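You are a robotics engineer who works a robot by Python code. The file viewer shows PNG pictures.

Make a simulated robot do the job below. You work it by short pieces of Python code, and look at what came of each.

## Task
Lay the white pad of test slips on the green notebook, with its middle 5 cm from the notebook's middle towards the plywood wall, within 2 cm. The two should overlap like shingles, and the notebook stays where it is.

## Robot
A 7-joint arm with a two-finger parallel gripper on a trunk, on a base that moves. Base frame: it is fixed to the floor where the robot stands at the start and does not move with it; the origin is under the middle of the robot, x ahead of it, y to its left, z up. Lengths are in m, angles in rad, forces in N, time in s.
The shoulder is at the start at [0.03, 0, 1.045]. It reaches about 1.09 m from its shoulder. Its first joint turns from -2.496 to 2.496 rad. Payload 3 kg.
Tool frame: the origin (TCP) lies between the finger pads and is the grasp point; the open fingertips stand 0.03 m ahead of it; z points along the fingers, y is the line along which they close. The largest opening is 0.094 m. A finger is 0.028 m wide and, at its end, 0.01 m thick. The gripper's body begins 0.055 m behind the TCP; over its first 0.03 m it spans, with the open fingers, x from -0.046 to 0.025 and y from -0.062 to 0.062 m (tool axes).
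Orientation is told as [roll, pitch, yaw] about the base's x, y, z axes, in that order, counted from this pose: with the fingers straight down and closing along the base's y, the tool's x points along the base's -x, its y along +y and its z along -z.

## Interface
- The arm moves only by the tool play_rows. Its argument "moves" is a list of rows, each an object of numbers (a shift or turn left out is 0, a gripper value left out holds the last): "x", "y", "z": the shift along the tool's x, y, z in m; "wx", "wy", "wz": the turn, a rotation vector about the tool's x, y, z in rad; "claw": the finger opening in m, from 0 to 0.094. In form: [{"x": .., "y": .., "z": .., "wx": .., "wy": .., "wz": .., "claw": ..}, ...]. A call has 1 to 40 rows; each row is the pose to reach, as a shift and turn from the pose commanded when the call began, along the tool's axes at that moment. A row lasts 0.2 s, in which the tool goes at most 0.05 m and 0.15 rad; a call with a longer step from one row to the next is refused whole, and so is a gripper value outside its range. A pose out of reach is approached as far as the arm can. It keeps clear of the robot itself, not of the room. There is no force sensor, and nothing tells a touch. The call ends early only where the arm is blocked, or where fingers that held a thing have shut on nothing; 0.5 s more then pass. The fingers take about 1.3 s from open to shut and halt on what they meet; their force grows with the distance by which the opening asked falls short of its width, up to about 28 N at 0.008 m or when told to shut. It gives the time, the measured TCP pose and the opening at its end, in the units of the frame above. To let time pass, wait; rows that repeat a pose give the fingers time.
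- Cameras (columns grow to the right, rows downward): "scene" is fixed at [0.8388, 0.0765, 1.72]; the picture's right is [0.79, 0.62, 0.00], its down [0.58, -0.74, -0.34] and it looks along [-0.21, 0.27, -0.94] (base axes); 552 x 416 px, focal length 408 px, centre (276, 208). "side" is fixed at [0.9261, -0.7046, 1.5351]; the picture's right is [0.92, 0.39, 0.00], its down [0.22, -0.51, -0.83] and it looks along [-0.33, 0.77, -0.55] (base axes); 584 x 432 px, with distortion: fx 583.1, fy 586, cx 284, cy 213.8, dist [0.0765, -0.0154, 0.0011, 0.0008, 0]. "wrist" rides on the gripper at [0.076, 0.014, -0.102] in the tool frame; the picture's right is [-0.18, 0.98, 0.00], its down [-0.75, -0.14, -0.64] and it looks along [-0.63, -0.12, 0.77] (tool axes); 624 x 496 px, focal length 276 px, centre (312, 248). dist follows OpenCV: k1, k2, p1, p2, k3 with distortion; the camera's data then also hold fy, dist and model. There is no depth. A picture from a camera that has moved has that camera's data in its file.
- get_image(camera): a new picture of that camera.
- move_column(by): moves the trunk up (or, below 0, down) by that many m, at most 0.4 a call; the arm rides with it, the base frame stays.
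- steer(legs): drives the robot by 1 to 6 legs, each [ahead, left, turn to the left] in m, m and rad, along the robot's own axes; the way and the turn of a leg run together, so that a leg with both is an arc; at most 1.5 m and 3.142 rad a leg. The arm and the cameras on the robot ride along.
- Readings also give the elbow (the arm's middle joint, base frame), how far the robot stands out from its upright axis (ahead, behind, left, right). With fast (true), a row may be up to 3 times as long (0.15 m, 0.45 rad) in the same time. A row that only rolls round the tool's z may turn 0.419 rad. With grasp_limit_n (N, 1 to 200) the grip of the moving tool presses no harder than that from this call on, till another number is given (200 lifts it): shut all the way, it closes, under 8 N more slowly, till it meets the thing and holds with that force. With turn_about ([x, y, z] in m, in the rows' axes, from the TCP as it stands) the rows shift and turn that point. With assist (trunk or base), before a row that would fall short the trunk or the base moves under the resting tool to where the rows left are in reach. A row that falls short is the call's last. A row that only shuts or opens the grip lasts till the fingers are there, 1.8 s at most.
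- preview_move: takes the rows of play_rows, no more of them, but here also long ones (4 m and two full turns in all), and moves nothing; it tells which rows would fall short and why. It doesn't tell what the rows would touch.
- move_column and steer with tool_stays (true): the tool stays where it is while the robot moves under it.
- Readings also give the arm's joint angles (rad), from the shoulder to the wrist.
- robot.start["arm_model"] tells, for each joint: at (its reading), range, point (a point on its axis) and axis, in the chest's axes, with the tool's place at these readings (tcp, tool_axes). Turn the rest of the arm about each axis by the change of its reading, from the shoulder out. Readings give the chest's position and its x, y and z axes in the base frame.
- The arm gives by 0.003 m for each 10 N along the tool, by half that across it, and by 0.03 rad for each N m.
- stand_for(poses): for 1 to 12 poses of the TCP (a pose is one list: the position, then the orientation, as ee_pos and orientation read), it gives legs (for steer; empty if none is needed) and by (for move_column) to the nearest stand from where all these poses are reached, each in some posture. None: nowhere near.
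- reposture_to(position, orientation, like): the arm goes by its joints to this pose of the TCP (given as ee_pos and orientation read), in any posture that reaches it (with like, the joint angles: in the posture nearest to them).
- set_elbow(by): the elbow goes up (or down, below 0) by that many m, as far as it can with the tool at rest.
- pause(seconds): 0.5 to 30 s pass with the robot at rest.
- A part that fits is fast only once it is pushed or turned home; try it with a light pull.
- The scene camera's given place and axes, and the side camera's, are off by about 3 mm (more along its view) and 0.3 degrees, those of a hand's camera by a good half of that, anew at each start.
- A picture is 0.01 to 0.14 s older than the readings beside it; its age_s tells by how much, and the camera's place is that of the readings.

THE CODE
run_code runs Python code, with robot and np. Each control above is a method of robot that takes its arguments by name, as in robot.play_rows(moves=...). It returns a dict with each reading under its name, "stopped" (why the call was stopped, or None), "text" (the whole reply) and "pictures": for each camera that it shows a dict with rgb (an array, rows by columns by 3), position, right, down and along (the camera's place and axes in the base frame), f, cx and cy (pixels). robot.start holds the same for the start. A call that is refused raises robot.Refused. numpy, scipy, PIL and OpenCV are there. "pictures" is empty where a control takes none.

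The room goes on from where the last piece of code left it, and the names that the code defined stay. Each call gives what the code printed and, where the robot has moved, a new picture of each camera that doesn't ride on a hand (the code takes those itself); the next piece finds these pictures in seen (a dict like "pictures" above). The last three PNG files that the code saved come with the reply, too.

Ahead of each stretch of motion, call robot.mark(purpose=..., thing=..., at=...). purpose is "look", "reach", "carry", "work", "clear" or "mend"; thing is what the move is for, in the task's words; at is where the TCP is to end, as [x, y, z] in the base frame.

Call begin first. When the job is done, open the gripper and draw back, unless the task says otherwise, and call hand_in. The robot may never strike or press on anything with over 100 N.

Request:
begin()

```text
The code runs in /workdir/runs/start0.
time: 0.0
ee_pos: [0.4006, 0.3933, 1.0501]
orientation: [-0.003, 0.002, 0.001]
finger_gap: 0.0939
joint angles: [-0.848, 0.229, 0.038, 0.375, -0.07, 0.318, 0.843]
elbow: [0.2849, 0.2617, 1.443]
trunk travel left (down, up): [-0.137, 0.253]
robot x, y, heading: [0.0001, -0.0004, 0.002]
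stands out: [0.467, 0.265, 0.46, 0.235]
chest position: [0.0005, 0.0037, 1.1292]
chest axes: [[1.0, 0.0, -0.0018], [0.0, 1.0, -0.0031], [0.0018, 0.0031, 1.0]]
at 0 s; pictures: scene, side
```

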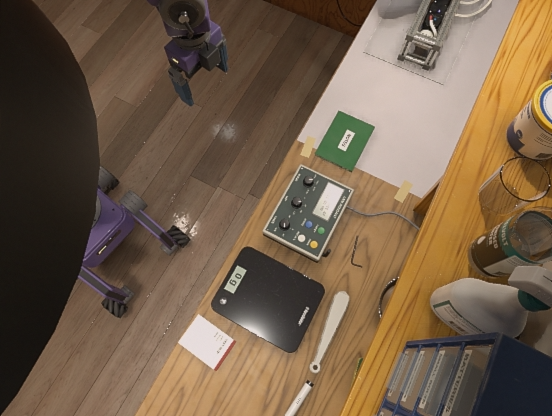

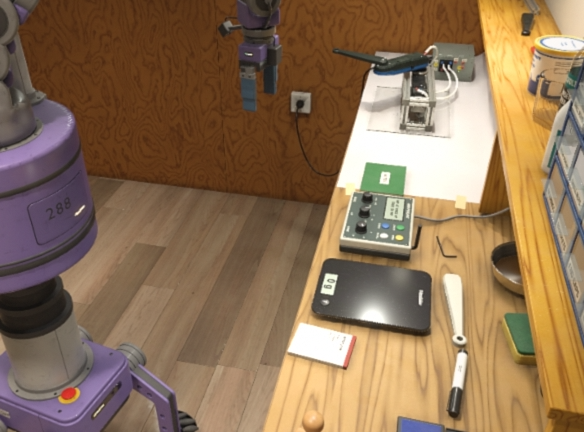

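```python
from PIL import Image
s=robot.start
print(s.keys())
print({k:v for k,v in s.items() if k not in('pictures','text')})
P=s['pictures']
for k,v in P.items():
    print(k,{a:b for a,b in v.items() if a!='rgb'})
    im=Image.fromarray(v['rgb']); im.resize((im.width*2,im.height*2),Image.LANCZOS).save(f'{k}0.png')
w=robot.get_image(camera='wrist')
print(w['text'])
v=w['pictures']['wrist']; Image.fromarray(v['rgb']).save('w0.png'); print({a:b for a,b in v.items() if a!='rgb'})
```

```text
dict_keys(['stopped', 'text', 'time', 'ee_pos', 'orientation', 'finger_gap', 'joint angles', 'elbow', 'trunk travel left (down, up)', 'robot x, y, heading', 'stands out', 'chest position', 'chest axes', 'pictures', 'arm_model'])
{'stopped': None, 'time': 0.0, 'ee_pos': [0.4006, 0.3933, 1.0501], 'orientation': [-0.003, 0.002, 0.001], 'finger_gap': 0.0939, 'joint angles': [-0.848, 0.229, 0.038, 0.375, -0.07, 0.318, 0.843], 'elbow': [0.2849, 0.2617, 1.443], 'trunk travel left (down, up)': [-0.137, 0.253], 'robot x, y, heading': [0.0001, -0.0004, 0.002], 'stands out': [0.467, 0.265, 0.46, 0.235], 'chest position': [0.0005, 0.0037, 1.1292], 'chest axes': [[1.0, 0.0, -0.0018], [0.0, 1.0, -0.0031], [0.0018, 0.0031, 1.0]], 'arm_model': {'at': [-0.84858, 0.22794, 0.03752, 0.37559, -0.07069, 0.31782, 0.84247], 'range': [[-2.46091, 2.46091], [-0.41888, 0.64577], [-0.62832, 0.62832], [-0.29671, 0.64577], [-2.86234, 2.86234], [-0.68068, 0.68068], [-3.00197, 3.00197]], 'point': [[0.0281, -0.0032, -0.0841], [0.0577, 0.0302, 0.1287], [0.1164, 0.0928, 0.2347], [0.2841, 0.2592, 0.3142], [0.3212, 0.3008, 0.275], [0.3958, 0.3847, 0.1207], [0.396, 0.385, 0.0607]], 'axis': [[0.0018, 0.0031, -1.0], [-2.2511, 1.9831, 0.002], [1.027, 1.1671, -1.2583], [-2.868, 2.7783, 0.2361], [0.5445, 0.6109, -0.5748], [-2.2378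, 1.9981, 0.0039], [0.0025, 0.0048, -1.0]], 'slides': [False, False, False, False, False, False, False], 'tcp': [0.3963, 0.3856, -0.0743], 'tool_axes': [[-1.0, 0.0005, -0.0025], [0.0005, 1.0, 0.0048], [0.0025, 0.0048, -1.0]]}}
scene {'position': array([0.8388, 0.0765, 1.72  ]), 'right': array([0.7852, 0.6193, 0.    ]), 'down': array([ 0.5823, -0.7383, -0.3403]), 'along': array([-0.2108,  0.2672, -0.9403]), 'f': 408.1, 'cx': 276.0, 'cy': 208.0, 'age_s': 0.044}
wrist {'position': array([0.3234, 0.4041, 1.1526]), 'right': array([ 0.1857,  0.9826, -0.0011]), 'down': array([ 0.7538, -0.1417,  0.6416]), 'along': array([ 0.6302, -0.12  , -0.7671]), 'f': 276.4, 'cx': 312.0, 'cy': 248.0, 'age_s': 0.048}
side {'position': array([ 0.9261, -0.7046,  1.5351]), 'right': array([0.92  , 0.3919, 0.    ]), 'down': array([ 0.2174, -0.5104, -0.832 ]), 'along': array([-0.3261,  0.7655, -0.5547]), 'f': 583.1, 'cx': 284.0, 'cy': 213.8, 'fy': 586.0, 'dist': array([ 0.0765, -0.0154,  0.0011,  0.0008,  0.    ]), 'model': 'radial', 'age_s': 0.026}
taken
{'position': array([0.3234, 0.4041, 1.1526]), 'right': array([ 0.1857,  0.9826, -0.0011]), 'down': array([ 0.7538, -0.1417,  0.6416]), 'along': array([ 0.6302, -0.12  , -0.7671]), 'f': 276.4, 'cx': 312.0, 'cy': 248.0, 'age_s': 0.048}
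at 0 s; pictures: wrist0.png, side0.png, w0.png
```

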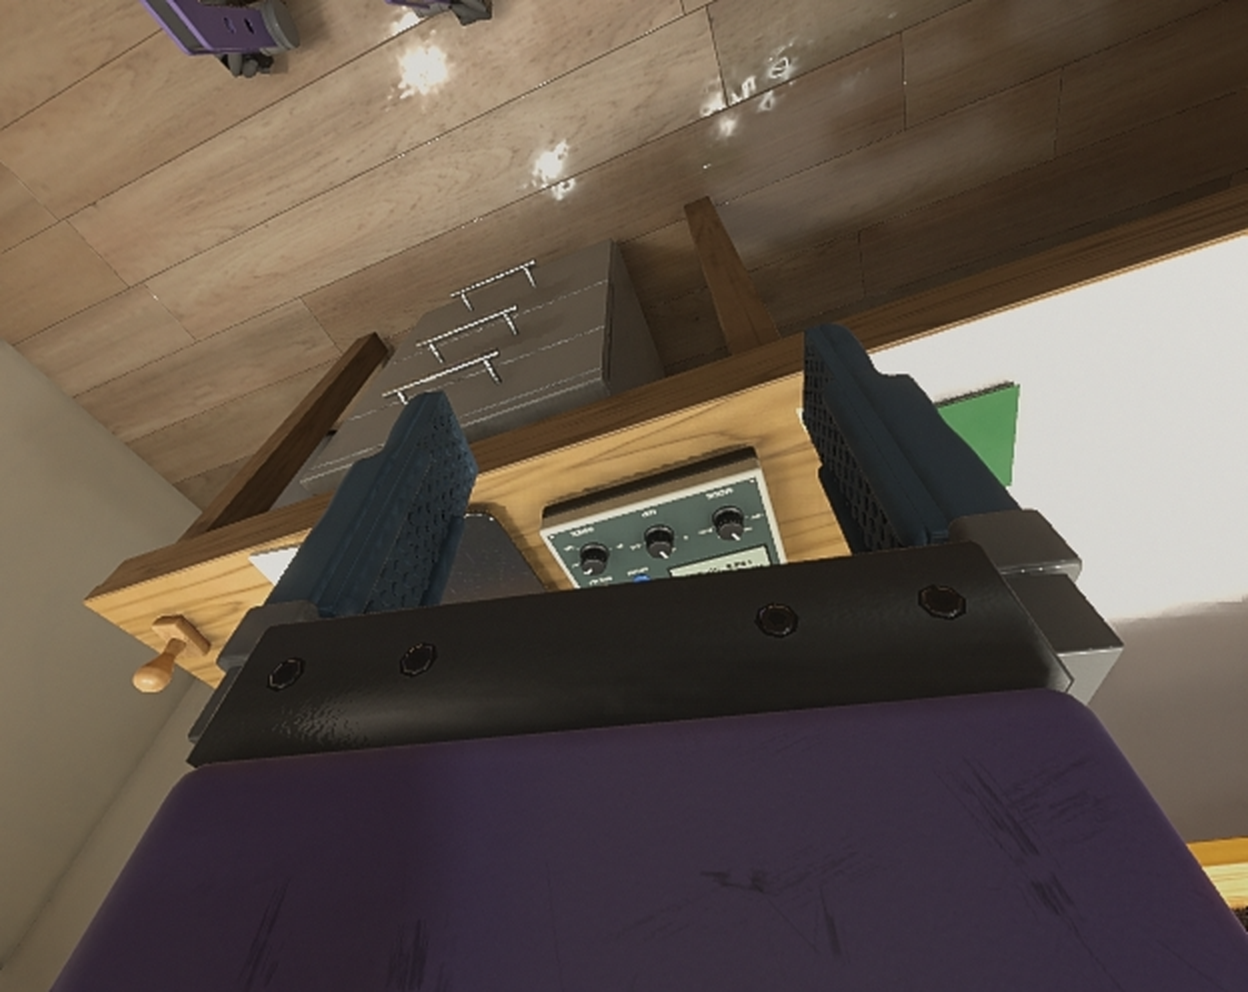

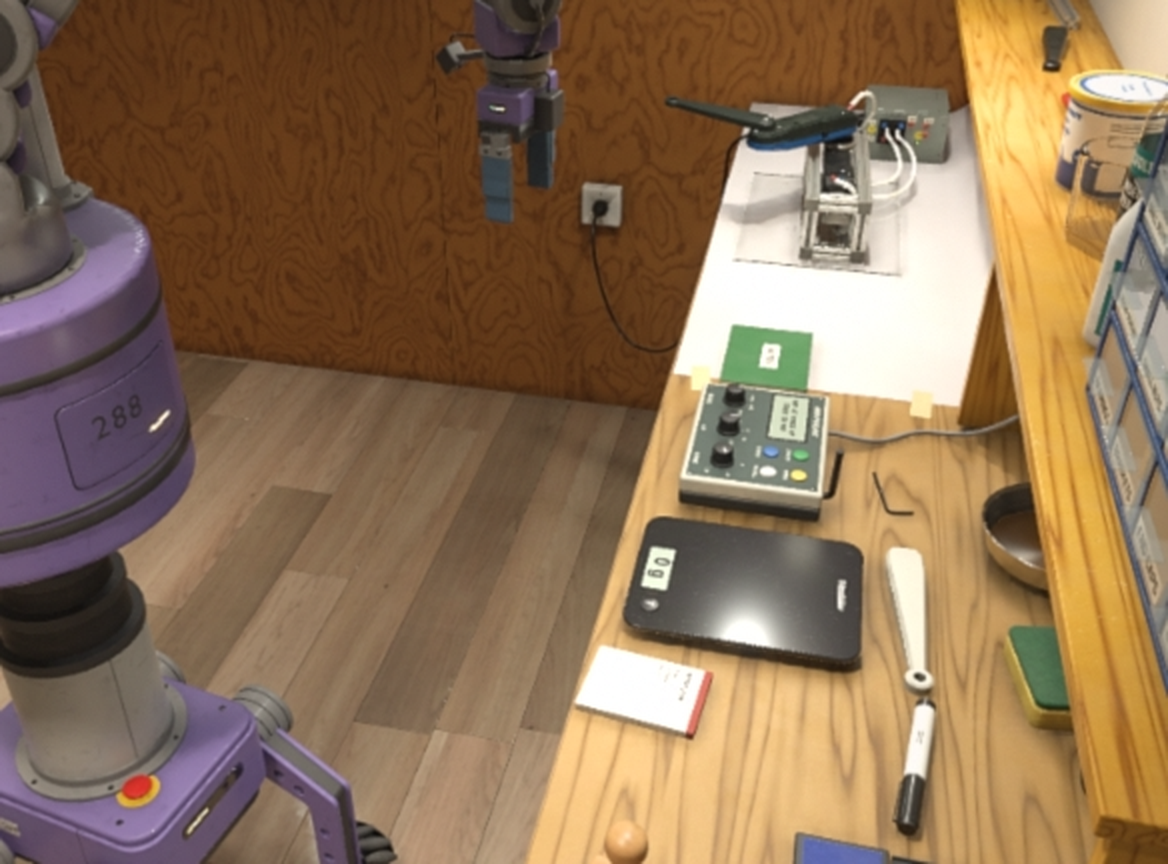

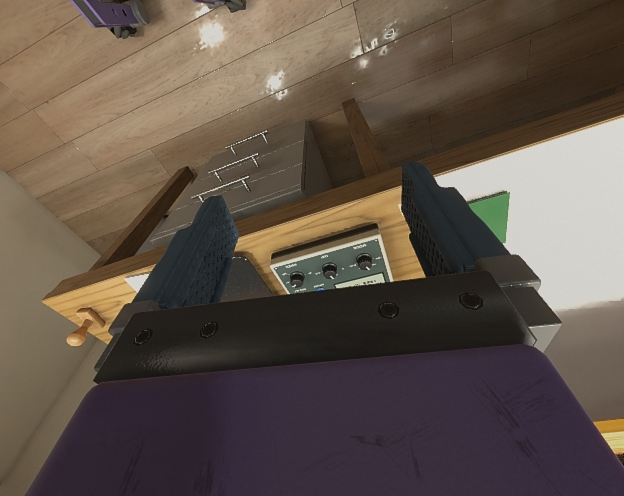

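```python
import cv2
def avg(cam,n=8):
    L=[robot.get_image(camera=cam)['pictures'][cam] for i in range(n)]
    d=dict(L[0]); d['rgb']=np.mean([l['rgb'].astype(float) for l in L],0).round().astype(np.uint8); return d
S=avg('scene'); D=avg('side')
def crop(v,x0,y0,x1,y1,k,name,grid=True):
    im=Image.fromarray(v['rgb'][y0:y1,x0:x1]).resize(((x1-x0)*k,(y1-y0)*k),Image.BICUBIC)
    if name: im.save(name)
    return im
a=crop(S,170,305,245,380,8,None); b=crop(D,282,305,362,380,8,None)
im=Image.new('RGB',(a.width+b.width,a.height)); im.paste(a,(0,0)); im.paste(b,(a.width,0)); im.save('pad.png')
a=crop(S,305,102,385,177,8,None); b=crop(D,345,140,420,215,8,None)
im=Image.new('RGB',(a.width+b.width,a.height)); im.paste(a,(0,0)); im.paste(b,(a.width,0)); im.save('nb.png')
Image.fromarray(S['rgb']).resize((1104,832),Image.LANCZOS).save('sc.png')
```

```text
at 0 s; pictures: pad.png, nb.png, sc.png
```

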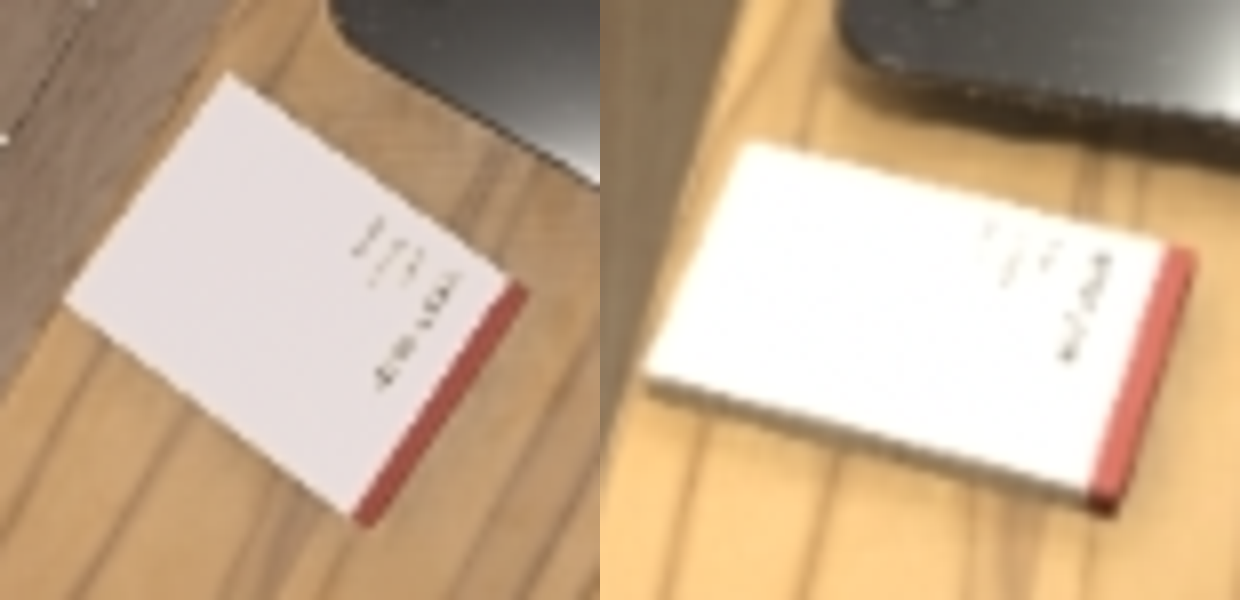

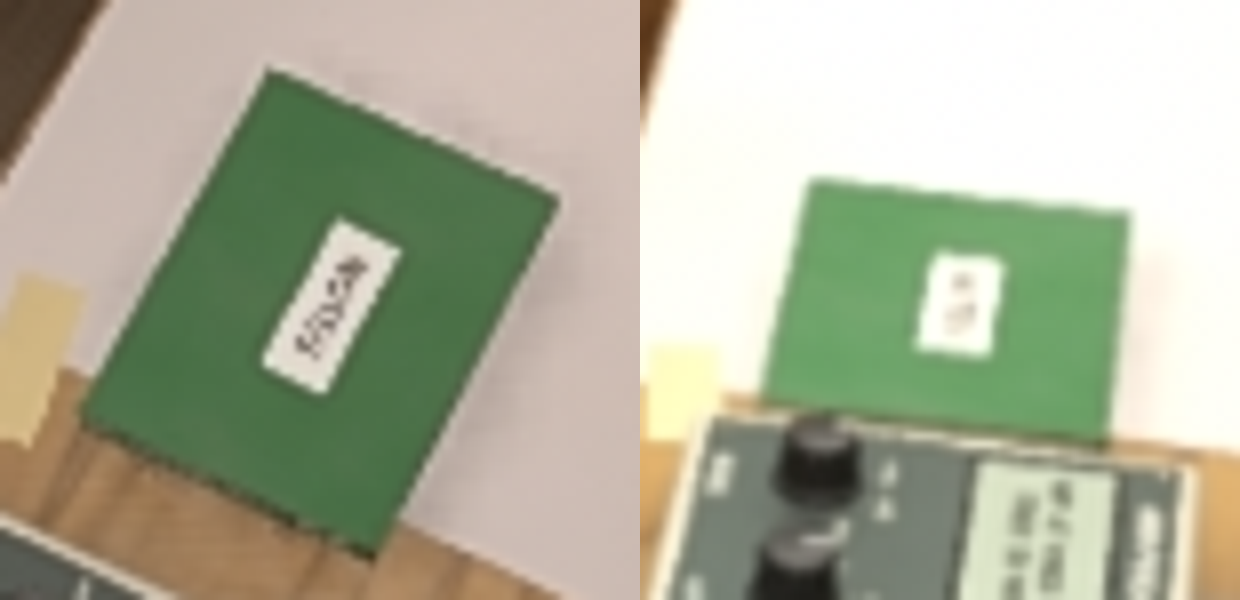

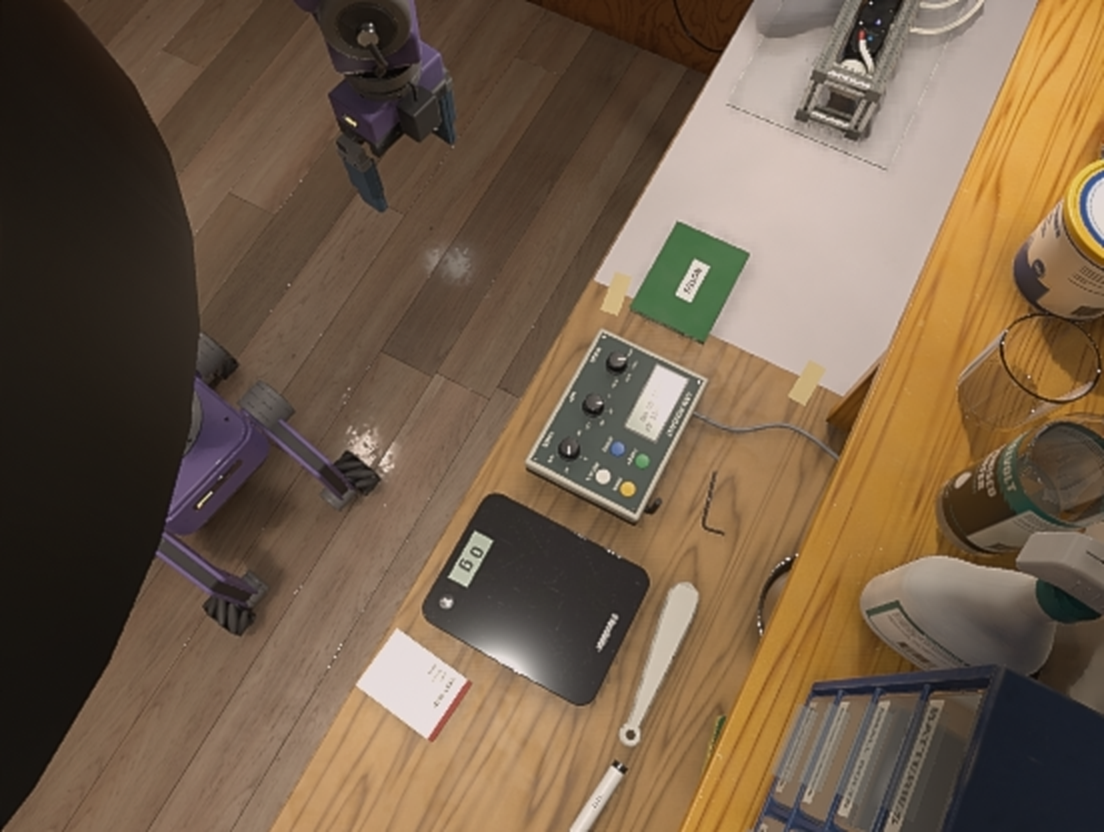

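```python
np.set_printoptions(precision=4,suppress=True)
def ray(v,u,w):
    fy=v.get('fy',v['f'])
    if 'dist' in v:
        K=np.array([[v['f'],0,v['cx']],[0,fy,v['cy']],[0,0,1]])
        x,y=cv2.undistortPoints(np.array([[[u,w]]],float),K,np.array(v['dist']))[0,0]
    else: x,y=(u-v['cx'])/v['f'],(w-v['cy'])/fy
    d=x*np.array(v['right'])+y*np.array(v['down'])+np.array(v['along']); return np.array(v['position']),d/np.linalg.norm(d)
def tri(*rs):
    A=np.zeros((3,3));b=np.zeros(3)
    for o,d in rs:
        M=np.eye(3)-np.outer(d,d);A+=M;b+=M@o
    p=np.linalg.solve(A,b); return p,[round(float(np.linalg.norm(np.cross(p-o,d))),4) for o,d in rs]
def onz(v,u,w,z):
    o,d=ray(v,u,w); return o+d*(z-o[2])/d[2]
def proj(v,p):
    q=np.array(p)-v['position']; c=np.array([q@v['right'],q@v['down'],q@v['along']]); x,y=c[:2]/c[2]
    if 'dist' in v:
        k1,k2,p1,p2,k3=v['dist']; r=x*x+y*y; f=1+k1*r+k2*r*r+k3*r**3
        x,y=x*f+2*p1*x*y+p2*(r+2*x*x), y*f+p1*(r+2*y*y)+2*p2*x*y
    return np.array([v['cx']+v['f']*x, v['cy']+v.get('fy',v['f'])*y])
padS=[(170+x/8,305+y/8) for x,y in [(228,70),(529,290),(370,531),(62,299)]]
padD=[(282+(x-600)/8,305+y/8) for x,y in [(746,141),(1197,248),(1120,496),(644,373)]]
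for a,b in zip(padS,padD): print('pad',tri(ray(S,*a),ray(D,*b)))
nbS=[(305+x/8,102+y/8) for x,y in [(268,66),(562,199),(374,556),(79,414)]]
nbD=[(345+(x-640)/8,140+y/8) for x,y in [(809,178),(1132,212)]]
for a,b in zip(nbS,nbD): print('nb',tri(ray(S,*a),ray(D,*b)))
lS=[(305+x/8,102+y/8) for x,y in [(340,217),(403,247),(325,396),(261,365)]]
lD=[(345+(x-640)/8,140+y/8) for x,y in [(932,252),(1004,259),(992,357),(915,349)]]
for a,b in zip(lS,lD): print('label',tri(ray(S,*a),ray(D,*b)))
W0=P['wrist']
print('nb corner w/ wrist',tri(ray(S,*nbS[0]),ray(D,*nbD[0]),ray(W0,510,192.5)))
print('pad corner w/ wrist',tri(ray(S,*padS[3]),ray(D,*padD[3]),ray(W0,124.5,277.5)))
# wall/floor line
for u in [(180/2,352/2),(400/2,379/2),(655/2,410/2)]: print('wall',onz(D,*u,0))
for u in [(530/2,0),(710/2,73/2)]: print('wallS',onz(S,*u,0))
```

```text
pad (array([0.6436, 0.0376, 0.7637]), [0.0008, 0.0008])
pad (array([0.7498, 0.0452, 0.7651]), [0.0006, 0.0006])
pad (array([ 0.7558, -0.0293,  0.7641]), [0.0007, 0.0007])
pad (array([ 0.6491, -0.0372,  0.7637]), [0.0006, 0.0006])
nb (array([0.5829, 0.674 , 0.7678]), [0.0008, 0.0008])
nb (array([0.6898, 0.692 , 0.7684]), [0.0012, 0.0012])
label (array([0.6353, 0.6409, 0.7678]), [0.0012, 0.0012])
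label (array([0.6585, 0.6439, 0.7687]), [0.0011, 0.0011])
label (array([0.6701, 0.583 , 0.7675]), [0.0008, 0.0008])
label (array([0.6464, 0.5798, 0.7666]), [0.0013, 0.0013])
nb corner w/ wrist (array([0.5845, 0.6682, 0.7712]), [0.0032, 0.0009, 0.003])
pad corner w/ wrist (array([ 0.6488, -0.0385,  0.7654]), [0.002, 0.0003, 0.0022])
wall [-1.0453  1.3433  0.    ]
wall [-0.4533  1.4503  0.    ]
wall [0.1878 1.5671 0.    ]
wallS [-0.3471  1.4824  0.    ]
wallS [0.184  1.5809 0.    ]
at 0 s; pictures: none, as the robot has not moved
```

```python
from scipy.spatial.transform import Rotation as Rot
im=np.clip((S['rgb'][:,:140].astype(float)/70)**0.8*255,0,255).astype(np.uint8)
Image.fromarray(im).resize((280,832)).save('dark.png')
a=crop(S,195,225,375,375,4,None); b=crop(D,295,215,475,365,4,None)
im=Image.new('RGB',(a.width+b.width,a.height)); im.paste(a,(0,0)); im.paste(b,(a.width,0)); im.save('scale.png')
NB=np.array([onz(S,*p,0.768) for p in nbS]); print(NB,NB.mean(0),[np.linalg.norm(NB[i]-NB[i-1]) for i in range(4)])
R0=np.diag([-1.,1,-1])
def Rof(o): return Rot.from_euler('xyz',o).as_matrix()@R0
def rowto(p0,Rc,p,Rn,claw=None):
    d=Rc.T@(np.array(p)-p0); w=Rot.from_matrix(Rc.T@Rn).as_rotvec()
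    r=dict(x=float(d[0]),y=float(d[1]),z=float(d[2]),wx=float(w[0]),wy=float(w[1]),wz=float(w[2]))
    if claw is not None: r['claw']=float(claw)
    return r
p0=np.array(s['ee_pos']);Rc=Rof(s['orientation'])
poses=[[0.70,0.004,0.87,0,0,0.072],[0.70,0.004,0.788,0,0,0.072],[0.70,0.004,0.92,0,0,0.072],[0.643,0.66,0.92,0,0,0.17],[0.643,0.66,0.80,0,0,0.17]]
print(robot.preview_move(moves=[rowto(p0,Rc,q[:3],Rof(q[3:])) for q in poses])['text'])
print(robot.stand_for(poses=poses)['text'])
```

```text
[[0.5838 0.6739 0.768 ]
 [0.6909 0.6924 0.768 ]
 [0.7162 0.5454 0.768 ]
 [0.6118 0.5278 0.768 ]] [0.6507 0.6099 0.768 ] [np.float64(0.14870419370475715), np.float64(0.1086599357388072), np.float64(0.14914544055425885), np.float64(0.105900892374604)]
would fall short: row 4, 5 (row 4: the arm can't take that pose from this posture; short by 0.296 m and 0.035 rad; no clear posture reaches the last pose from here; it does with the base 0.141 m ahead and 0.141 to the left; with assist the robot looks for a place from which the rows are in reach)
legs: [[0.15, 0.15, 0.0]]
by: 0.0
at 0 s; pictures: scene, side, dark.png, scale.png
```

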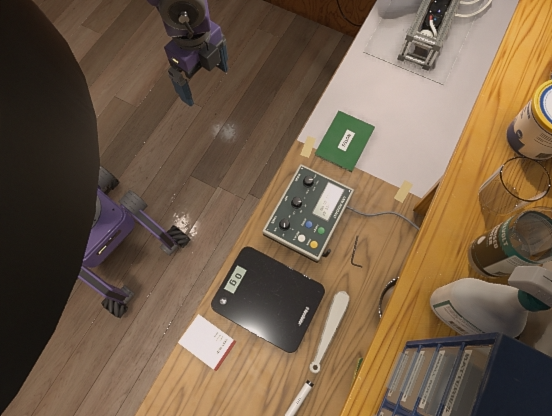

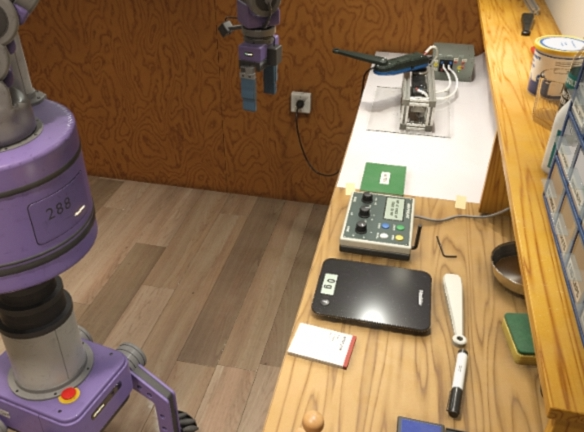

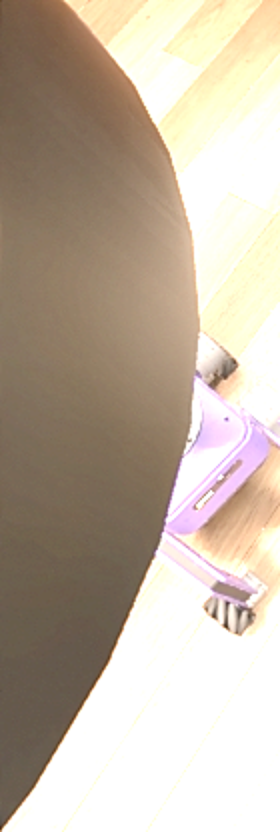

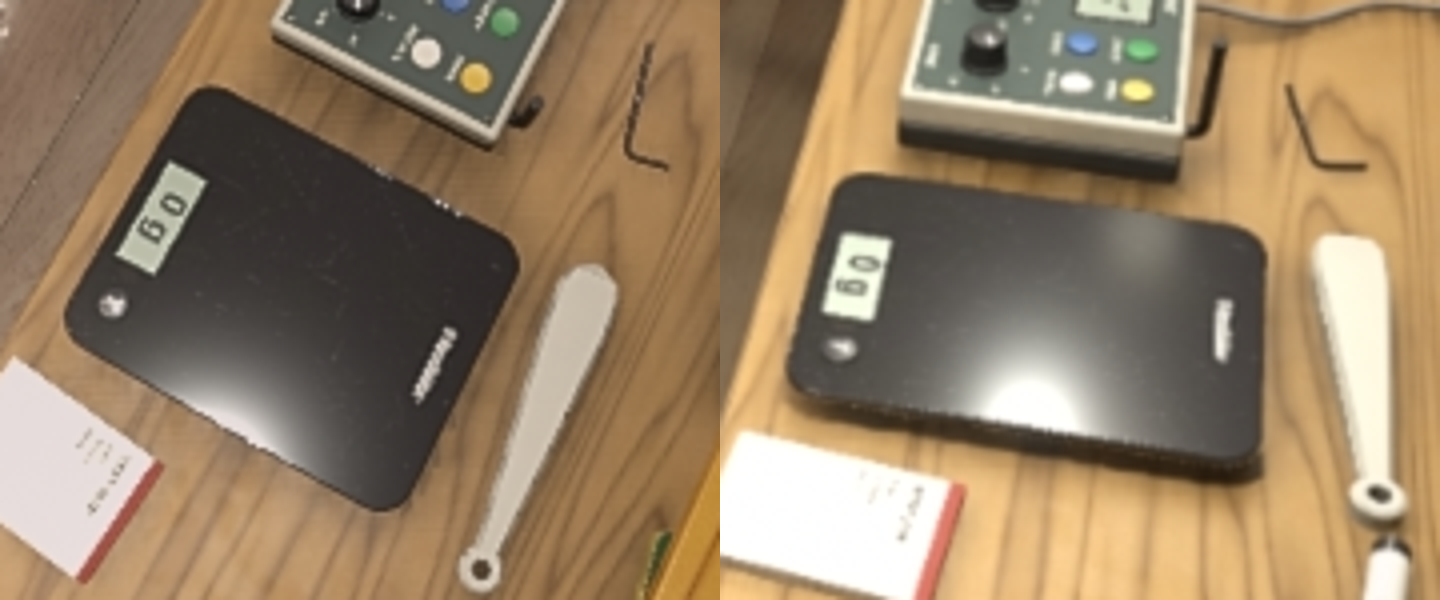

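```python
g=S['rgb'].astype(float)
pts=[(33,0),(65,40),(85,78),(97,125),(100,170),(93,220),(78,275),(55,330),(25,380),(0,415)]
for z in (1.6,1.5,1.4):
    q=np.array([onz(S,*p,z)[:2] for p in pts]); A=np.c_[2*q,np.ones(len(q))]; c=np.linalg.lstsq(A,(q**2).sum(1),rcond=None)[0]; r=np.sqrt(c[2]+c[:2]@c[:2]); print(z,c[:2],r,np.linalg.norm(q-c[:2],axis=1)-r)
dd=np.array([ray(S,*p)[1] for p in pts]); n=np.linalg.lstsq(dd,np.ones(len(dd)),rcond=None)[0]; print('cone',n/np.linalg.norm(n),np.degrees(np.arccos(1/np.linalg.norm(n))),dd@n-1)
f=lambda a,b:tri(ray(S,195+a[0]/4,225+a[1]/4),ray(D,295+(b[0]-720)/4,215+b[1]/4))
for n_,a,b in [('allen tip',(667,167),(1367,167)),('allen tip2',(652,43),(1288,85)),('scale btn',(112,304),(840,349)),('disp',(116,256),(823,316)),('disp',(156,276),(879,321)),('yellow',(476,77),(1137,91)),('ant',(537,101),(1222,38)),('box corner',(497,142),(1186,135)),('box corner',(272,22),(899,98))]: print(n_,f(a,b))
print('scale edge',[onz(S,195+x/4,225+y/4,0.778) for x,y in[(80,347),(365,509)]])
print('bench edge',[onz(S,x/2,y/2,0.757) for x,y in[(272,832),(400,620),(594,280),(752,0)]])
print('bench edge D',[onz(D,x/2,y/2,0.757) for x,y in[(527,864),(600,615),(672,374),(750,105)]])
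print('tape',tri(ray(S,616/2,293/2),ray(D,701/2,379/2)),tri(ray(S,806/2,383/2),ray(D,921/2,404/2)))
print('knob',tri(ray(S,617/2,359/2),ray(D,735/2,389/2)))
print('wheel',onz(S,355/2,470/2,0.05),onz(S,230/2,612/2,0.05))
print('cabinet front corner/leg (floor)',onz(W0,612/2,241/2,0),onz(W0,697/2,200/2,0),onz(W0,380/2,335/2,0))
```

```text
1.6 [0.6775 0.0051] 0.11429839197504084 [ 0.0004 -0.0005 -0.0002 -0.0001  0.0003 -0.      0.0001  0.0003 -0.0001
 -0.0002]
1.5 [ 0.5432 -0.0544] 0.2095470519542541 [ 0.0007 -0.0008 -0.0004 -0.0001  0.0005 -0.0001  0.0002  0.0005 -0.0001
 -0.0004]
1.4 [ 0.4088 -0.1138] 0.30479571193345906 [ 0.0011 -0.0012 -0.0005 -0.0002  0.0007 -0.0001  0.0002  0.0008 -0.0002
 -0.0006]
cone [-0.7997 -0.336  -0.4976] 33.36529374635278 [ 0.0074 -0.0024 -0.0067 -0.0049 -0.0013  0.0049  0.0064  0.003  -0.0012
 -0.0055]
allen tip (array([0.8758, 0.3591, 0.7595]), [0.0001, 0.0001])
allen tip2 (array([0.8243, 0.4165, 0.7604]), [0.0011, 0.0011])
scale btn (array([0.6715, 0.0936, 0.7773]), [0.0005, 0.0005])
disp (array([0.655 , 0.1156, 0.7742]), [0.0005, 0.0005])
disp (array([0.6812, 0.1212, 0.7759]), [0.0, 0.0])
yellow (array([0.7567, 0.3223, 0.7998]), [0.0006, 0.0006])
ant (array([0.7958, 0.3197, 0.8465]), [0.0, 0.0])
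box corner (array([0.7886, 0.2998, 0.7957]), [0.0007, 0.0007])
box corner (array([0.6402, 0.2764, 0.7921]), [0.0015, 0.0015])
scale edge [array([0.6735, 0.0645, 0.778 ]), array([0.8519, 0.0959, 0.778 ])]
bench edge [array([ 0.6802, -0.2015,  0.757 ]), array([0.6402, 0.0458, 0.757 ]), array([0.5473, 0.5365, 0.757 ]), array([0.443 , 1.0752, 0.757 ])]
bench edge D [array([ 0.6747, -0.195 ,  0.757 ]), array([0.6247, 0.0819, 0.757 ]), array([0.5435, 0.536 , 0.757 ]), array([0.3481, 1.592 , 0.757 ])]
tape (array([0.5818, 0.5392, 0.7567]), [0.0003, 0.0003]) (array([0.8486, 0.5844, 0.759 ]), [0.0005, 0.0005])
knob (array([0.6515, 0.4398, 0.8152]), [0.0008, 0.0008])
wheel [0.2113 0.196  0.05  ] [ 0.2167 -0.1758  0.05  ]
cabinet front corner/leg (floor) [0.6253 0.3217 0.    ] [0.5839 0.493  0.    ] [ 0.7207 -0.2154  0.    ]
at 0 s; pictures: none, as the robot has not moved
```

```python
last=dict(s)
def prof(L,vmax=0.045,nmin=3):
    n=nmin
    while True:
        t=np.arange(1,n+1)/n; u=(1-np.cos(np.pi*t))/2
        if np.diff(np.r_[0,u]).max()*L<=vmax: return u
        n+=1
def line_rows(p,o,claw=None,vmax=0.045,nmin=3,keep_rot=False):
    p0=np.array(last['ee_pos']);Rc=Rof(last['orientation'])
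    full=rowto(p0,Rc,p,Rc if keep_rot else Rof(o))
    rows=[{k:v*float(u) for k,v in full.items()} for u in prof(np.linalg.norm(np.array(p)-p0),vmax,nmin)]
    if claw is not None:
        for r in rows: r['claw']=claw
    return rows
def play(rows,**k):
    global last
    last=robot.play_rows(moves=rows,**k); print(last['text']); return last
PAD=np.array([tri(ray(S,*a),ray(D,*b))[0] for a,b in zip(padS,padD)]); pc=PAD.mean(0); print(pc)
tgt=[pc[0],pc[1],0.86]
rows=line_rows(tgt,[0,0,0.074],claw=0.089)
print(len(rows),robot.preview_move(moves=rows)['text'])
robot.mark(purpose='reach',thing='white pad of test slips',at=[float(pc[0]),float(pc[1]),0.79])
play(rows)
W1=avg('wrist',6); Image.fromarray(W1['rgb']).resize((1248,992),Image.BICUBIC).save('w1.png')
```

```text
[0.6996 0.0041 0.7642]
19 every row is in reach
time: 5.0
ee_pos: [0.6983, 0.0018, 0.8592]
orientation: [0.004, -0.001, 0.072]
finger_gap: 0.089
joint angles: [-0.417, 0.483, 0.297, 0.129, -0.068, 0.386, -0.215]
elbow: [0.5056, 0.0243, 1.2237]
joints allow a turn about the tool's z of: [3.316, -3.142]
trunk travel left (down, up): [-0.137, 0.253]
robot x, y, heading: [0.0001, -0.0004, 0.002]
stands out: [0.756, 0.265, 0.235, 0.235]
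chest position: [0.0025, 0.0019, 1.1304]
chest axes: [[1.0, 0.0, -0.0033], [0.0, 1.0, -0.001], [0.0033, 0.001, 1.0]]
at 5 s; pictures: scene, side, w1.png
```

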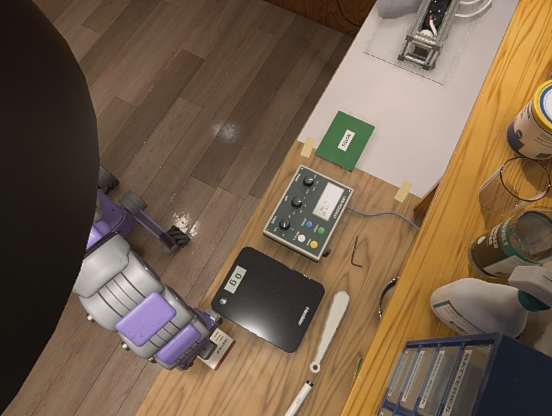

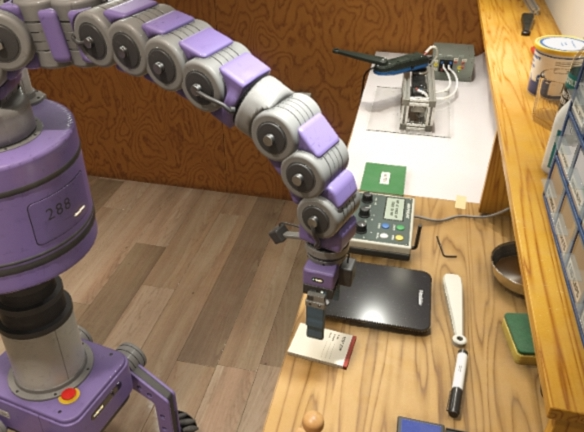

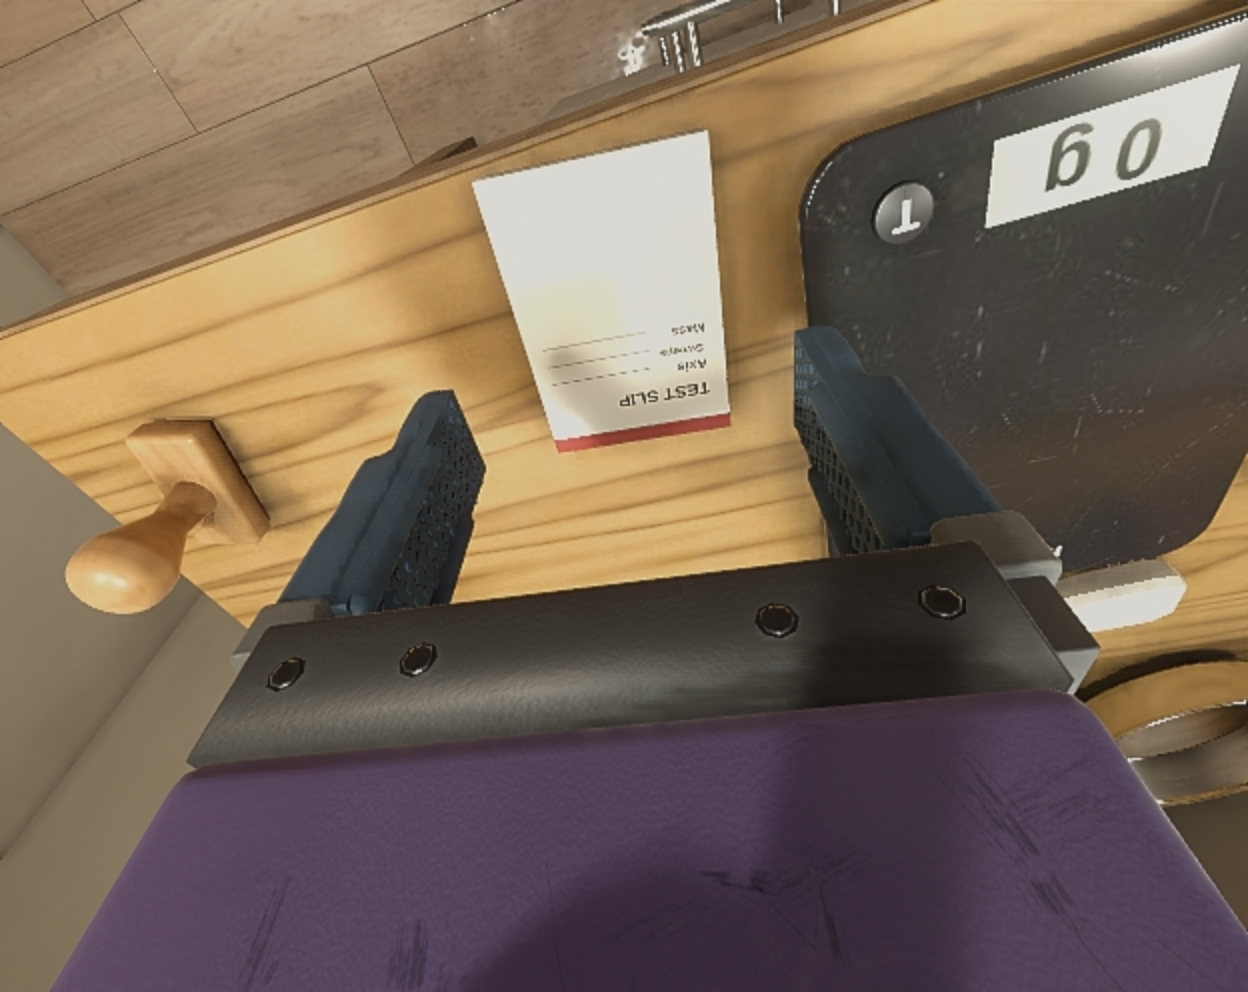

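```python
from scipy.ndimage import map_coordinates
def edgefit(v,a,b,ch,w=3,t0=.1,t1=.9):
    a=np.array(a,float);b=np.array(b,float); d=(b-a)/np.linalg.norm(b-a); n=np.array([-d[1],d[0]]); I=ch(v['rgb'].astype(float)); pts=[]
    ss=np.linspace(-w,w,61)
    for t in np.linspace(t0,t1,40):
        c=a+(b-a)*t; q=c+ss[:,None]*n; pr=map_coordinates(I,[q[:,1]-.5,q[:,0]-.5],order=3,prefilter=False); g=np.abs(np.gradient(pr)); g=np.clip(g-0.5*g.max(),0,None); pts.append(c+n*(g@ss)/g.sum())
    pts=np.array(pts); vx,vy,x0,y0=cv2.fitLine(pts.astype(np.float32),cv2.DIST_HUBER,0.3,0.001,0.001).ravel(); return np.cross([x0,y0,1],[x0+vx*10,y0+vy*10,1])
def quad(v,c,ch,**k):
    L=[edgefit(v,c[i],c[(i+1)%4],ch,**k) for i in range(4)]; o=[np.cross(L[i-1],L[i]) for i in range(4)]; return np.array([p[:2]/p[2] for p in o])
padW=quad(W1,np.array([(708,130),(730,426),(558,453),(473,182)])/2,lambda I:I[...,1]+I[...,2],w=2.5); print(padW*2)
for z in (0.760,0.764,0.768):
    q=np.array([onz(W1,*p,z) for p in padW]); print(z,q.mean(0),[round(np.linalg.norm(q[i]-q[i-1]),4) for i in range(4)],np.arctan2(*(q[1]+q[2]-q[0]-q[3])[[1,0]]))
print([round(np.linalg.norm(PAD[i]-PAD[i-1]),4) for i in range(4)])
for a,b,c in zip(padS,padD,padW): print(tri(ray(S,*a),ray(D,*b),ray(W1,*c)))
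print('btn',tri(ray(S,195+112/4,225+304/4),ray(D,295+120/4,215+349/4),ray(W1,452,106)))
print('disp',tri(ray(S,195+156/4,225+276/4),ray(D,295+159/4,215+321/4),ray(W1,985/2,229/2)))
print('disp',tri(ray(S,195+208/4,225+179/4),ray(D,295+173/4,215+238/4),ray(W1,1209/2,166/2)))
D1=avg('side')
im=crop(D1,285,270,365,375,8,None)
from PIL import ImageDraw
dr=ImageDraw.Draw(im); p0=np.array(last['ee_pos']);Rc=Rof(last['orientation'])
for x in(-.014,.014):
    for y in(-.0545,-.0445):
        u=(proj(D1,p0+Rc@np.array([x,y,.03]))-[285,270])*8; dr.ellipse([*(u-2),*(u+2)],fill='red')
im.save('d1.png')
im=crop(W1,170,140,460,300,4,None);dr=ImageDraw.Draw(im)
for x in(-.014,.014):
    for y in(-.0545,-.0445,.0445,.0545):
        u=(proj(W1,p0+Rc@np.array([x,y,.03]))-[170,140])*4; dr.ellipse([*(u-2),*(u+2)],fill='red')
im.save('w1c.png')
```

```text
[[708.3034 130.2919]
 [730.5768 426.3492]
 [558.793  453.4456]
 [471.1272 182.1175]]
0.76 [ 0.7047 -0.0005  0.76  ] [np.float64(0.0771), np.float64(0.1101), np.float64(0.0771), np.float64(0.1102)] 0.07417274008322829
0.764 [ 0.703  -0.0003  0.764 ] [np.float64(0.0755), np.float64(0.1079), np.float64(0.0756), np.float64(0.108)] 0.07417274008322829
0.768 [ 0.7014 -0.0001  0.768 ] [np.float64(0.074), np.float64(0.1057), np.float64(0.0741), np.float64(0.1059)] 0.07417274008322834
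[np.float64(0.075), np.float64(0.1065), np.float64(0.0748), np.float64(0.107)]
(array([0.6449, 0.0353, 0.7662]), [0.0025, 0.0013, 0.0025])
(array([0.7506, 0.0429, 0.7678]), [0.0025, 0.0008, 0.0023])
(array([ 0.7564, -0.0313,  0.7674]), [0.0025, 0.001, 0.002])
(array([ 0.6504, -0.0392,  0.7672]), [0.0025, 0.0012, 0.0021])
btn (array([0.672 , 0.0925, 0.7778]), [0.0011, 0.0008, 0.0014])
disp (array([0.6813, 0.1205, 0.7753]), [0.0007, 0.0009, 0.0014])
disp (array([0.6691, 0.1814, 0.7762]), [0.0012, 0.0015, 0.0023])
at 5 s; pictures: d1.png, w1c.png
```

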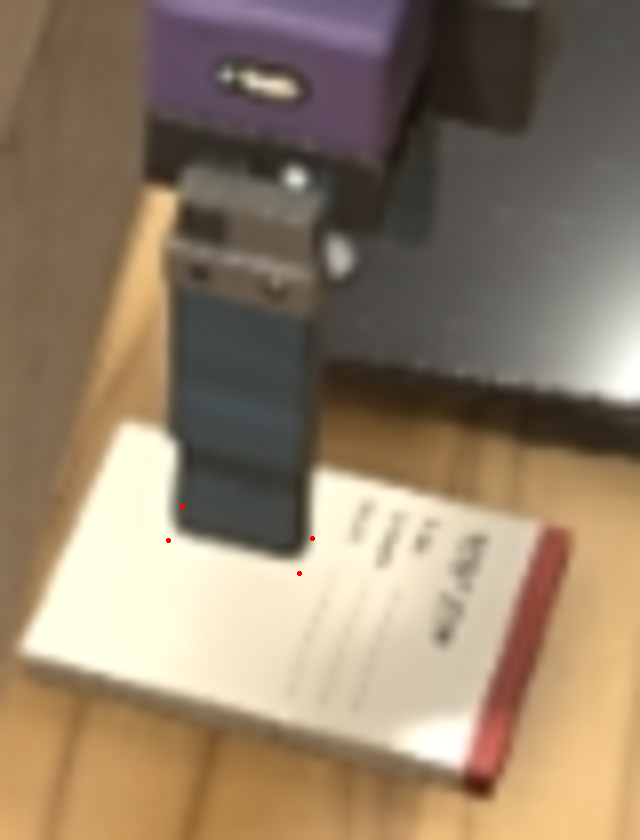

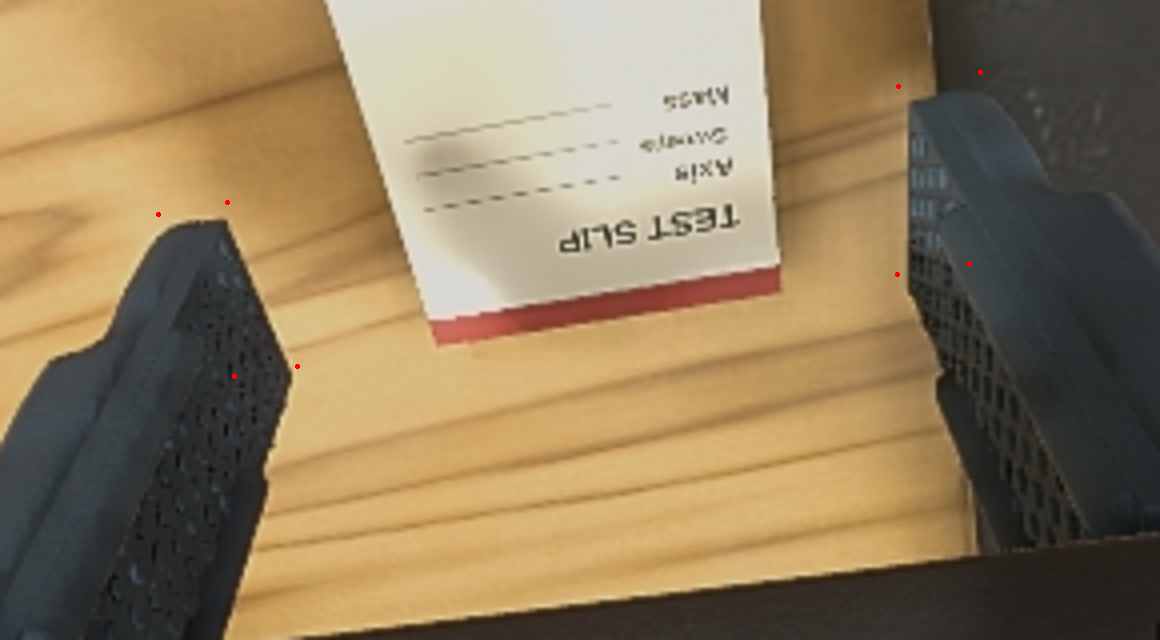

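```python
L1=dict(last)
play(line_rows([0.7015,0.0,0.805],[0,0,0.074],vmax=0.022))
W2=avg('wrist',6); D2=avg('side')
q1=np.array([onz(W1,*p,0.765) for p in padW])
g=np.array([proj(W2,p) for p in q1]); print(g*2)
Image.fromarray(W2['rgb']).resize((1248,992),Image.BICUBIC).save('w2.png')
im=crop(D2,280,290,365,380,10,None)
dr=ImageDraw.Draw(im); p0=np.array(last['ee_pos']);Rc=Rof(last['orientation'])
for x in(-.014,.014):
    for y in(-.0545,-.0445):
        u=(proj(D2,p0+Rc@np.array([x,y,.03]))-[280,290])*10; dr.ellipse([*(u-2),*(u+2)],fill='red')
for c in PAD[2:]:
    for dz in (0,-.007):
        u=(proj(D2,c+[0,0,dz])-[280,290])*10; dr.ellipse([*(u-2),*(u+2)],fill='blue')
im.save('d2.png')
```

```text
time: 6.2
ee_pos: [0.7025, 0.0, 0.8056]
orientation: [-0.005, 0.0, 0.073]
finger_gap: 0.089
joint angles: [-0.391, 0.532, 0.269, 0.103, 0.012, 0.377, -0.227]
elbow: [0.5114, 0.0296, 1.1692]
joints allow a turn about the tool's z of: [3.316, -3.142]
trunk travel left (down, up): [-0.137, 0.253]
robot x, y, heading: [0.0001, -0.0004, 0.002]
stands out: [0.761, 0.265, 0.235, 0.235]
chest position: [0.0025, 0.0019, 1.1304]
chest axes: [[1.0, 0.0, -0.0034], [0.0, 1.0, -0.001], [0.0034, 0.001, 1.0]]
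[[749.782  146.5076]
 [762.7749 504.864 ]
 [552.1078 533.1019]
 [432.4128 213.8218]]
at 6 s; pictures: scene, side, w2.png, d2.png
```

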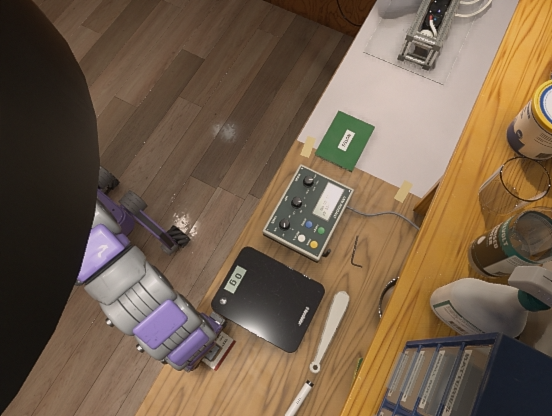

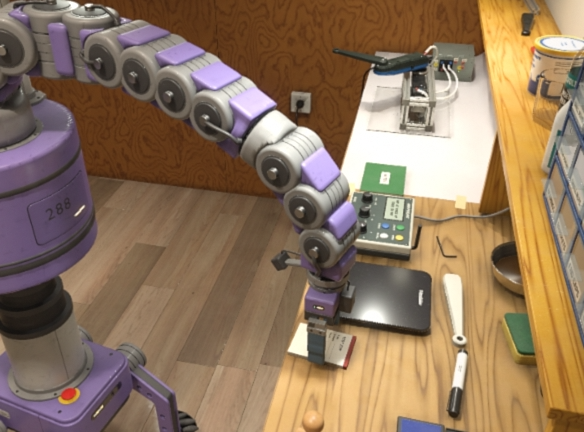

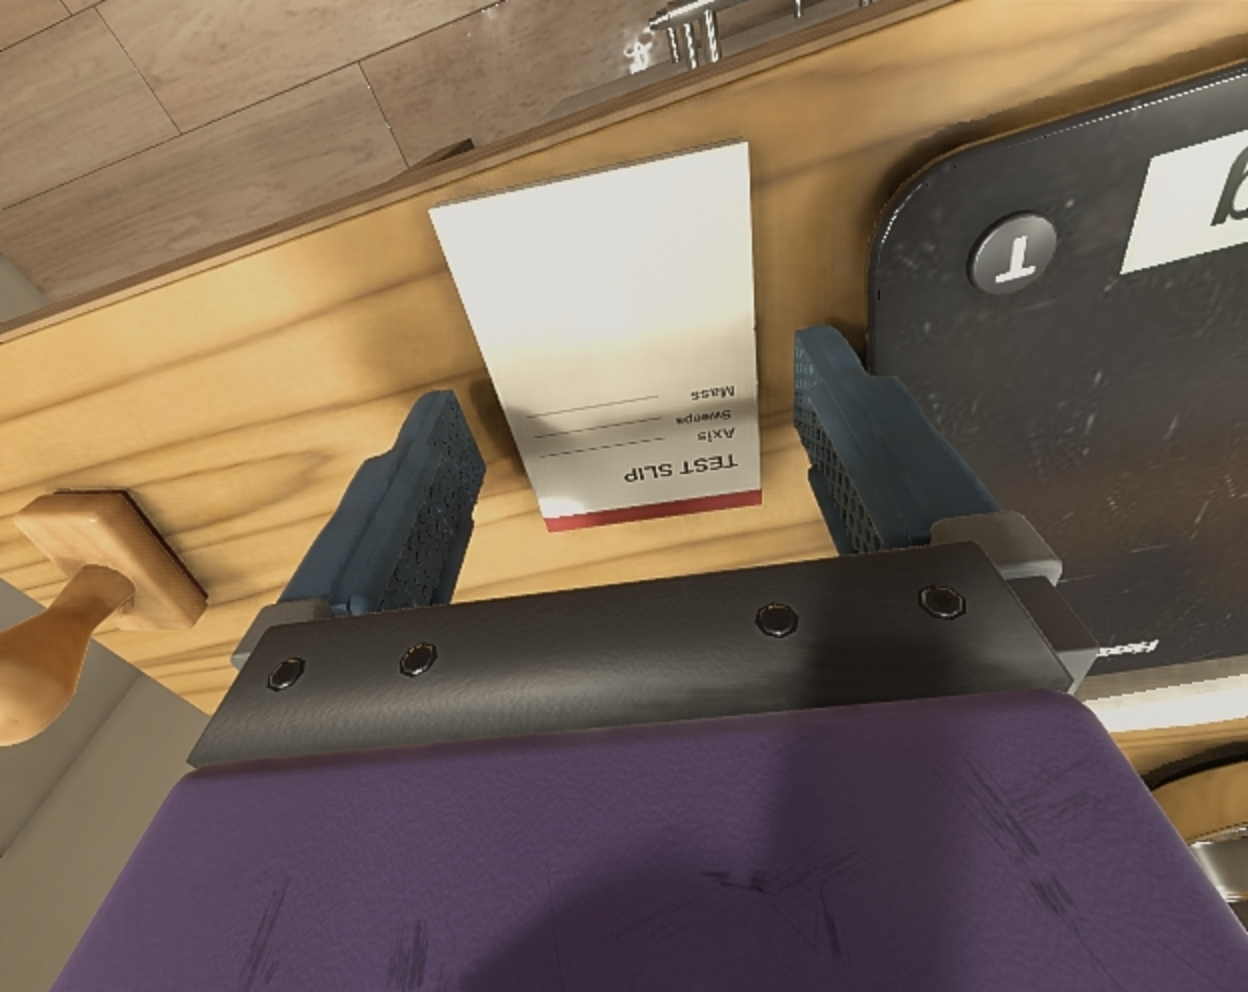

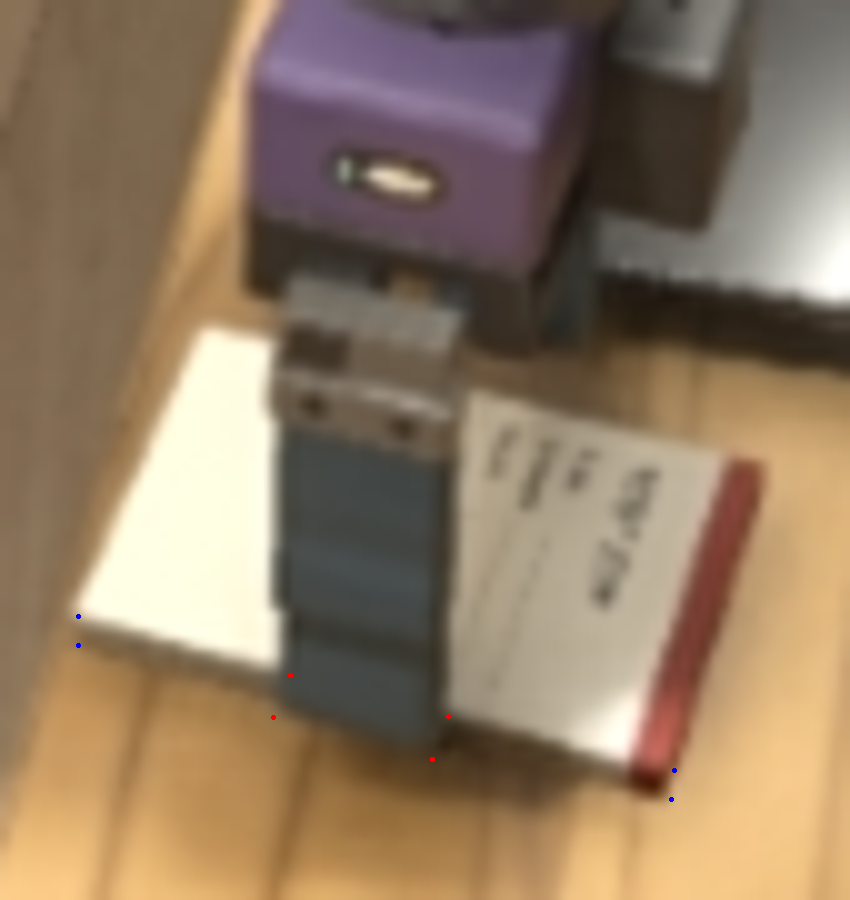

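```python
padW2=quad(W2,np.array([(747,142),(761,503),(549,532),(429,210)])/2,lambda I:I[...,1]+I[...,2],w=2.5); print(padW2*2)
for z in (0.762,0.764,0.766,0.768):
    o=[]
    for v,pp in((W1,padW),(W2,padW2)):
        q=np.array([onz(v,*p,z) for p in pp]); print(z,q.mean(0),np.array([np.linalg.norm(q[i]-q[i-1]) for i in range(4)]),np.arctan2(*(q[1]+q[2]-q[0]-q[3])[[1,0]]))
# bench: ortho views, fit affine between them
def ortho(v,z,x0=.68,x1=.82,y0=-.15,y1=.06,res=.0005):
    X,Y=np.meshgrid(np.arange(x0,x1,res),np.arange(y0,y1,res),indexing='ij'); q=np.stack([X,Y,0*X+z],-1)-v['position']
    a=q@v['along']; u=v['cx']+v['f']*(q@v['right'])/a; w=v['cy']+v['f']*(q@v['down'])/a
    return cv2.remap(v['rgb'],(u-.5).astype(np.float32),(w-.5).astype(np.float32),cv2.INTER_CUBIC)
a=ortho(W1,.758,.63,.84,-.22,.09);b=ortho(W2,.758,.63,.84,-.22,.09); Image.fromarray(np.hstack([a,b])).save('o.png')
```

```text
[[748.2839 141.3945]
 [761.3608 504.2685]
 [549.6364 532.7676]
 [427.5992 209.9021]]
0.762 [ 0.7039 -0.0004  0.762 ] [0.0763 0.109  0.0764 0.1091] 0.07417274008322837
0.762 [ 0.7036 -0.0011  0.762 ] [0.0772 0.1103 0.0772 0.1104] 0.07312810046789511
0.764 [ 0.703  -0.0003  0.764 ] [0.0755 0.1079 0.0756 0.108 ] 0.07417274008322829
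0.764 [ 0.7025 -0.001   0.764 ] [0.0762 0.1088 0.0761 0.1089] 0.0731281004678951
0.766 [ 0.7022 -0.0002  0.766 ] [0.0748 0.1068 0.0749 0.1069] 0.07417274008322838
0.766 [ 0.7014 -0.0009  0.766 ] [0.0751 0.1073 0.0751 0.1074] 0.07312810046789509
0.768 [ 0.7014 -0.0001  0.768 ] [0.074  0.1057 0.0741 0.1059] 0.07417274008322834
0.768 [ 0.7004 -0.0007  0.768 ] [0.0741 0.1058 0.074  0.1059] 0.07312810046789504
at 6 s; pictures: o.png
```

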